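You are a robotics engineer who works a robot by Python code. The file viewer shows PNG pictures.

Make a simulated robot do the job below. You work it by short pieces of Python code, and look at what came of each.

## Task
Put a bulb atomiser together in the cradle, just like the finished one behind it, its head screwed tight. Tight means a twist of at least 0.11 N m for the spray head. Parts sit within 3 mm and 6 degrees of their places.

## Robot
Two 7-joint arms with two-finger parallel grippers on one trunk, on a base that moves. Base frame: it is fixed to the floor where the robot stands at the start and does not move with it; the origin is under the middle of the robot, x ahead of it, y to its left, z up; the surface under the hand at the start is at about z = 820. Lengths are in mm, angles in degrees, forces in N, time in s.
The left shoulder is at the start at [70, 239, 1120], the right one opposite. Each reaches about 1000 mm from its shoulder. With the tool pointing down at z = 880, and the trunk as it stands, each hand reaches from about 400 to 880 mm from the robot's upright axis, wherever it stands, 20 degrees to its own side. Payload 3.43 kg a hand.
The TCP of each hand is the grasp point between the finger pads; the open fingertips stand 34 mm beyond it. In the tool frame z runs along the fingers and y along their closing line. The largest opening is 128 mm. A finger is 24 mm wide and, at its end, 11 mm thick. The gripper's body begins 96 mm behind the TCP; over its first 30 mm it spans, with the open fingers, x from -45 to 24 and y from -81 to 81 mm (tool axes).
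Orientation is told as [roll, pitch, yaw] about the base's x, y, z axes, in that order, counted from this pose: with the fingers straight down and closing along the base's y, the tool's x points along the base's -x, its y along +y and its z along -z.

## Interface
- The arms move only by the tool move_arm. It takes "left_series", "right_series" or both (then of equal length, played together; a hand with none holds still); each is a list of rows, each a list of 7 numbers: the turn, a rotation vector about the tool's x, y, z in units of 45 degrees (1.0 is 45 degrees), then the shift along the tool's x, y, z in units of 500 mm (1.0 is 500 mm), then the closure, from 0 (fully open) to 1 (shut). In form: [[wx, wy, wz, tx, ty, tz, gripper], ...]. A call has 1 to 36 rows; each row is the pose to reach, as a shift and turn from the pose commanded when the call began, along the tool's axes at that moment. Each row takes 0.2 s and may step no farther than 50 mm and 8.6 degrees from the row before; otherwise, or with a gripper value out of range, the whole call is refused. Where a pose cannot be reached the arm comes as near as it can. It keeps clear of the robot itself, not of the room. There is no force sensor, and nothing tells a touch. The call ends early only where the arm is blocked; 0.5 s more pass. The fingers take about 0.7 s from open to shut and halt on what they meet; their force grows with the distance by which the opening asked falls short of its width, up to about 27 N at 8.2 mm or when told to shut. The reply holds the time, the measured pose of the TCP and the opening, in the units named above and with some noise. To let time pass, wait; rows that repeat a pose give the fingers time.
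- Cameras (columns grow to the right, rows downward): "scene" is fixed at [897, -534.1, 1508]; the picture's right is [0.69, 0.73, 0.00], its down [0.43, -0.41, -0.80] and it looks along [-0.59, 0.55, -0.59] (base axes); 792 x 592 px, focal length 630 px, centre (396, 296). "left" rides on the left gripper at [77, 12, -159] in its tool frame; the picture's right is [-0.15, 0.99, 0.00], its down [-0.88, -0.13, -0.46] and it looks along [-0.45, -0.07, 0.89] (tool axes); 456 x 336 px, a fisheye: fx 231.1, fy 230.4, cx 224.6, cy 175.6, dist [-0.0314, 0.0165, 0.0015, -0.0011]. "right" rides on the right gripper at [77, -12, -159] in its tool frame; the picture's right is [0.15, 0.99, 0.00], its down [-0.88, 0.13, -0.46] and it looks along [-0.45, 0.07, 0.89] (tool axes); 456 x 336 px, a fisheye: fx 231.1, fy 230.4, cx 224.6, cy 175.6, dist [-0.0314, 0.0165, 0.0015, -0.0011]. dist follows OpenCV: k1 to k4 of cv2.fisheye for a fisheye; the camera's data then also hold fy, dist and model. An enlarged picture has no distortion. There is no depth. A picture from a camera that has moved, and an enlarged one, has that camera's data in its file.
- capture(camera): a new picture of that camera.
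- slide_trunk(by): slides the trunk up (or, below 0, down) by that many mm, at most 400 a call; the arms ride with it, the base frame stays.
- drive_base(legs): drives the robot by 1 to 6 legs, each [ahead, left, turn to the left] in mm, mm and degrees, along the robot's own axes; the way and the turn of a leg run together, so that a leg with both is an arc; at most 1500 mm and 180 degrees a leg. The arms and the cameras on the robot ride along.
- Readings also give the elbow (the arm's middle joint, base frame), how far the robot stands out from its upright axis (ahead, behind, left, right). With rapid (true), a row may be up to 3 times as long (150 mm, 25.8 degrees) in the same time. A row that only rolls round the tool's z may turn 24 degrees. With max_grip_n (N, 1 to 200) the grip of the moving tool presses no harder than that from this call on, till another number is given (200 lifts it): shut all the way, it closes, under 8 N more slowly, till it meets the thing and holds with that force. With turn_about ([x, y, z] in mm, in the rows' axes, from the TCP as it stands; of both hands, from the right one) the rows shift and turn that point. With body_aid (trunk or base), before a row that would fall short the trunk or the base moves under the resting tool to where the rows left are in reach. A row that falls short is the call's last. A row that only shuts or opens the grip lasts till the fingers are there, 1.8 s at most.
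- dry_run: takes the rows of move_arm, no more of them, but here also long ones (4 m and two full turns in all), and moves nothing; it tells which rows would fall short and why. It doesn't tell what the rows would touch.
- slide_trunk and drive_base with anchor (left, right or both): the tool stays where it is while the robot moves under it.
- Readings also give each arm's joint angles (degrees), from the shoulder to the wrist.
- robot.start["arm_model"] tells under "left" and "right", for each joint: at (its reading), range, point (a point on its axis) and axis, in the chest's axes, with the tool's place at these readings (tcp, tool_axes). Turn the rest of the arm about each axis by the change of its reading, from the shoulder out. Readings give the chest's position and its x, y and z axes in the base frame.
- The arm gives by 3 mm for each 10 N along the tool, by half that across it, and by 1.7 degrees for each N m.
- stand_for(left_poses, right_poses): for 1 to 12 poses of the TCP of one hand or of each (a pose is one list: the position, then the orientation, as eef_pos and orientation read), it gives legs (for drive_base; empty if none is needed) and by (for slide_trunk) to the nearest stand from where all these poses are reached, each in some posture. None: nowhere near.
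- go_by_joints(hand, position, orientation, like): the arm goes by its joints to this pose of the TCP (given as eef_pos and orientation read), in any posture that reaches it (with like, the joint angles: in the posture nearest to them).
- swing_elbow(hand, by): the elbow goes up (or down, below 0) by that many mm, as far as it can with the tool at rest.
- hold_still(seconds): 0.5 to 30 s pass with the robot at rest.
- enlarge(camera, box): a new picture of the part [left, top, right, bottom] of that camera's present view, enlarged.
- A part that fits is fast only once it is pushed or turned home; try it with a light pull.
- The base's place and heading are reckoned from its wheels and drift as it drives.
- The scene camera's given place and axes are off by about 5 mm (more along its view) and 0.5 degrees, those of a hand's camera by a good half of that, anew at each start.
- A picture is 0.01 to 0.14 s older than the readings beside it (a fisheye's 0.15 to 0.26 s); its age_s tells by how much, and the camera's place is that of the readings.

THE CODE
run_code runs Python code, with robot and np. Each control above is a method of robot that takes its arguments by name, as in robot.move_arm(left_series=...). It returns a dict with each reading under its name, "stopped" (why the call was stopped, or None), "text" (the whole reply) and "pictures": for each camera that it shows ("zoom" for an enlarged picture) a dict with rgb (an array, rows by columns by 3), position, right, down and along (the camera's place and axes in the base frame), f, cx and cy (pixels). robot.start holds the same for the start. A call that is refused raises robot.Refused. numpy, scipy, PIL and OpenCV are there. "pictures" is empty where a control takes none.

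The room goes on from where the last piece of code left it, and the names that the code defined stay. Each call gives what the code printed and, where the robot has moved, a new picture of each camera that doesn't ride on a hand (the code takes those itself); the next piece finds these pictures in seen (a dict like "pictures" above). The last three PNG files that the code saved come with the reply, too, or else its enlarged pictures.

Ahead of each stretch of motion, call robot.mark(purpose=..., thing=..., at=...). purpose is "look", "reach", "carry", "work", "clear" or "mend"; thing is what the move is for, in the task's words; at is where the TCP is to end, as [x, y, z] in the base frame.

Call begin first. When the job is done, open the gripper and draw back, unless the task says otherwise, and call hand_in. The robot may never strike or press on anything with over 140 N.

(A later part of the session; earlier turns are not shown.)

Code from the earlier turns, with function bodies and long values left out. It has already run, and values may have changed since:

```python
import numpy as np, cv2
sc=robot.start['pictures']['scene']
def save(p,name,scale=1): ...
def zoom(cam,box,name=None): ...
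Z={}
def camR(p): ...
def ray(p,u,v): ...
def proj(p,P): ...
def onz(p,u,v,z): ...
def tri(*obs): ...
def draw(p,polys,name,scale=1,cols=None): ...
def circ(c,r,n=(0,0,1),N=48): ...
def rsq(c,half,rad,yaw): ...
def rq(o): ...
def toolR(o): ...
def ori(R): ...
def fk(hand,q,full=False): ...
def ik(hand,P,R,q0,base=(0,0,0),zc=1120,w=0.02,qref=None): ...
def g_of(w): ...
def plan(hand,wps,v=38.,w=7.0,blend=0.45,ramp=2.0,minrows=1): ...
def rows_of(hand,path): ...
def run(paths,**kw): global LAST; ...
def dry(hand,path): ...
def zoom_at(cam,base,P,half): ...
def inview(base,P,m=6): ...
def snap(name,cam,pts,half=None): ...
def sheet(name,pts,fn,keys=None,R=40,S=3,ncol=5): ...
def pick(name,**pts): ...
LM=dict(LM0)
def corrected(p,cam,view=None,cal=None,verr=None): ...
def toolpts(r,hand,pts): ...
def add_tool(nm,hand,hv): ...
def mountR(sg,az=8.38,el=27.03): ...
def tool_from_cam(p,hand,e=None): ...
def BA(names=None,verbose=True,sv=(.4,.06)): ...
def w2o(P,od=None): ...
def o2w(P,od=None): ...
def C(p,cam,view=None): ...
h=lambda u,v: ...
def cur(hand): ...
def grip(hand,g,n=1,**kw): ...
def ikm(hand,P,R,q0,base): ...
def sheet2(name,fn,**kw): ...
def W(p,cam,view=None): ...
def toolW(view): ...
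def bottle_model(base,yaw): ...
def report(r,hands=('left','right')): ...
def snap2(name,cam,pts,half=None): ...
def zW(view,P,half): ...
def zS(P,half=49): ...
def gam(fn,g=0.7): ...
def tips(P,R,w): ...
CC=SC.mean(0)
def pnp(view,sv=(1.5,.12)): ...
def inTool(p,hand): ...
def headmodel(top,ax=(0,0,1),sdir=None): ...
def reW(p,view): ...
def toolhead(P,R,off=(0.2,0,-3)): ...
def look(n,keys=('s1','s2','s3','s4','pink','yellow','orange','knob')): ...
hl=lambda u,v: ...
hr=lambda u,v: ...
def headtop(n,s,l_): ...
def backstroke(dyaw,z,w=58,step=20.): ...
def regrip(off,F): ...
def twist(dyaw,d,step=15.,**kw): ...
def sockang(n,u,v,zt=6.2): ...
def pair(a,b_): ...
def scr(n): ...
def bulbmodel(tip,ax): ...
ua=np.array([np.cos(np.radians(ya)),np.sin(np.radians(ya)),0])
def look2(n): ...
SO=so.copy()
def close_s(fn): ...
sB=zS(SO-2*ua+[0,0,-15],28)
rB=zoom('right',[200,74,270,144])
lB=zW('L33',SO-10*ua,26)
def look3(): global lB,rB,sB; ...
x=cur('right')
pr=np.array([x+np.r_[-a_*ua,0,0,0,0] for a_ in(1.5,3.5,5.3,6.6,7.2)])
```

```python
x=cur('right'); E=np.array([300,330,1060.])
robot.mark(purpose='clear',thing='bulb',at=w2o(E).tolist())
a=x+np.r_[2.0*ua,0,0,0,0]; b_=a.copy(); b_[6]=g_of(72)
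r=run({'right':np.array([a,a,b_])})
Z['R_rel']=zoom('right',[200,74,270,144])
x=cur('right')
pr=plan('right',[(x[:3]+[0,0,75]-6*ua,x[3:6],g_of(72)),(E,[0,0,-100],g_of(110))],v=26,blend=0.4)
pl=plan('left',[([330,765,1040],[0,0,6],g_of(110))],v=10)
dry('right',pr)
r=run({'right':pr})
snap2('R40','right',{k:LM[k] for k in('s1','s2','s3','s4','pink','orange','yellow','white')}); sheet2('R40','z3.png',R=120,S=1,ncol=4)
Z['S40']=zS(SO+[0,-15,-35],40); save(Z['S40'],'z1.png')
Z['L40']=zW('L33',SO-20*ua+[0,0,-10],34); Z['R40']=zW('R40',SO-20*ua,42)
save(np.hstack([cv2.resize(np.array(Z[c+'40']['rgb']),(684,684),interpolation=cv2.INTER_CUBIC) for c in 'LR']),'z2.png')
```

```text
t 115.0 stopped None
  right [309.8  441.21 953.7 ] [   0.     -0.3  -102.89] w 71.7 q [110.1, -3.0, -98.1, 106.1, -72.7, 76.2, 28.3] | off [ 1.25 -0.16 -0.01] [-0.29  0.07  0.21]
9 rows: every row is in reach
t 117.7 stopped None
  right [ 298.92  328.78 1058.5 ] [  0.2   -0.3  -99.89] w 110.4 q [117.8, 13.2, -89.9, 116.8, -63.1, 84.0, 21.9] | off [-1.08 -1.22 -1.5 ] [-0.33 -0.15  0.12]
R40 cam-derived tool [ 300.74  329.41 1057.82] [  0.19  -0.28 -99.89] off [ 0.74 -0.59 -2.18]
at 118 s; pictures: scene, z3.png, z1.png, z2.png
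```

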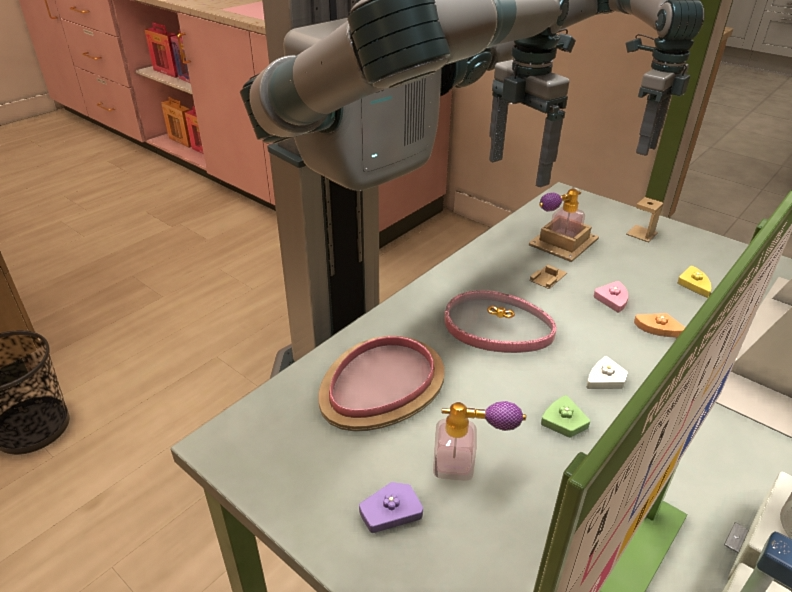

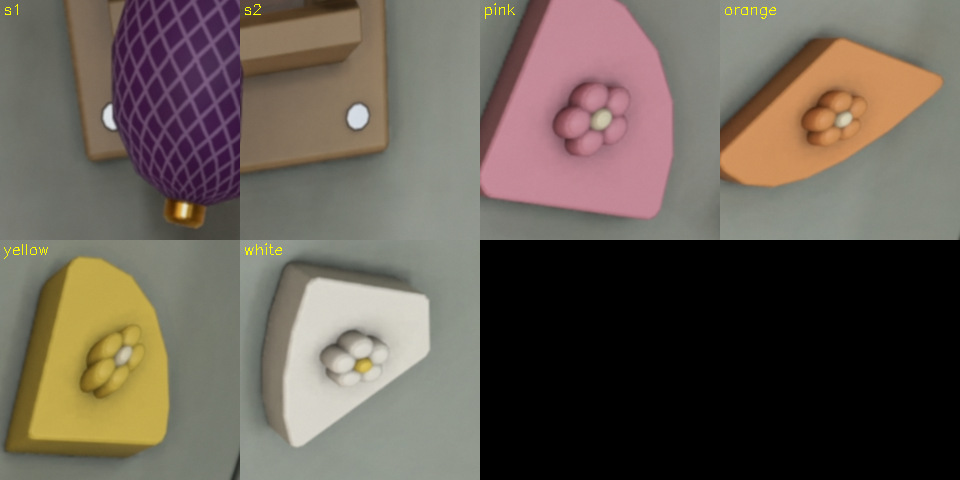

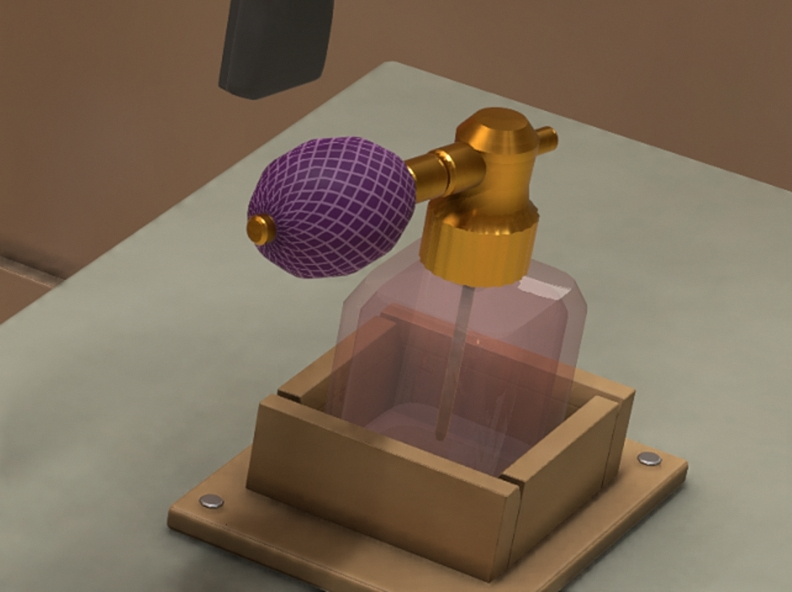

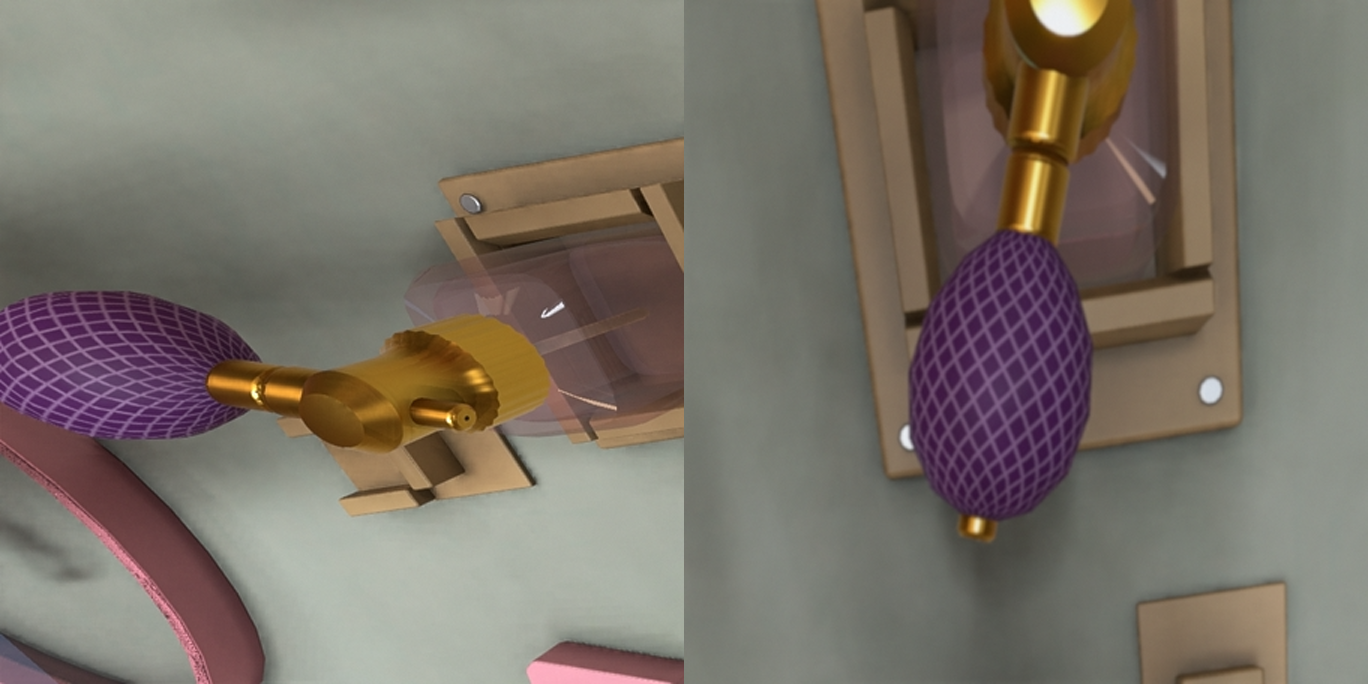

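```python
pick('R40',s2=(358,116),pink=(602,120),orange=(844,120),yellow=(123,356),white=(363,366)); pnp('R40',sv=(1.5,.15))
r40=reW(Z['R40'],'R40')
top,e=tri((Z['S40'],498,119),(Z['L40'],*hl(334,419))); rear,e2=tri((Z['S40'],257,231),(r40,*hr(977,537))); tt,e3=tri((Z['S40'],440,435),(Z['L40'],*hl(642,316)))
print('top',top,e,'rear',rear,e2,'tube tip',tt,e3)
print('axis to bulb end',np.hypot(*(rear-top)[:2]),'(finished 84.8); drop',top[2]-rear[2],'(11.5); top to tube tip',top[2]-tt[2],'(98.9); off cradle centre',(top-CC)[:2],(tt-CC)[:2])
now=robot.capture(camera='scene')['pictures']['scene']
a=np.array(sc['rgb']).astype(float); b_=np.array(now['rgb']).astype(float)
save(np.clip(np.abs(a-b_)*3,0,255),'z1.png')
```

```text
R40 tool [ 299.73  329.62 1058.27] [  0.16  -0.03 -99.91] err [-1.03 -0.49  0.79  0.25 -0.02 -0.02] res 1.3995814956048775
top [320.63 495.78 939.4 ] [0.73 0.73] rear [302.92 413.65 928.88] [0.05 0.05] tube tip [322.05 494.94 842.59] [0.76 0.76]
axis to bulb end 84.01750038417455 (finished 84.8); drop 10.520008019597299 (11.5); top to tube tip 96.81045120283773 (98.9); off cradle centre [-0.33  0.07] [ 1.08 -0.77]
at 118 s; pictures: z1.png
```

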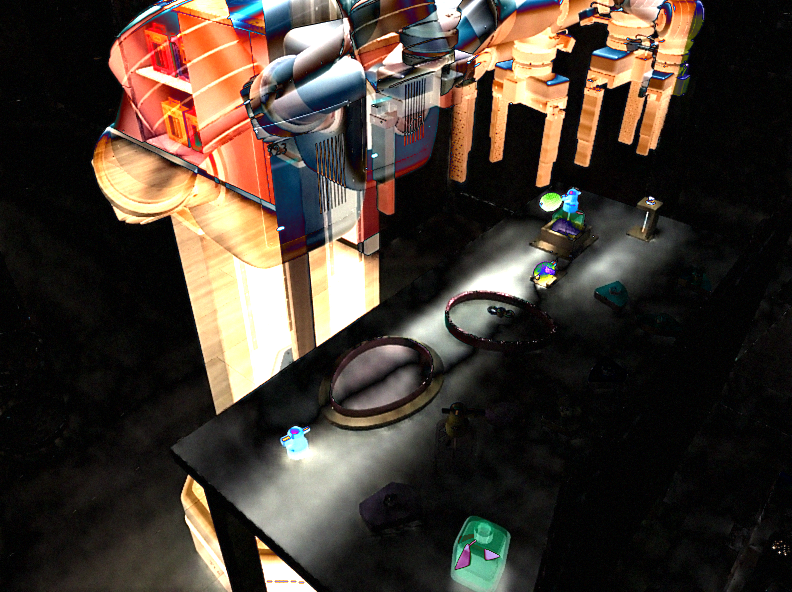

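Request:
hand_in()

```text
Handed in.
```

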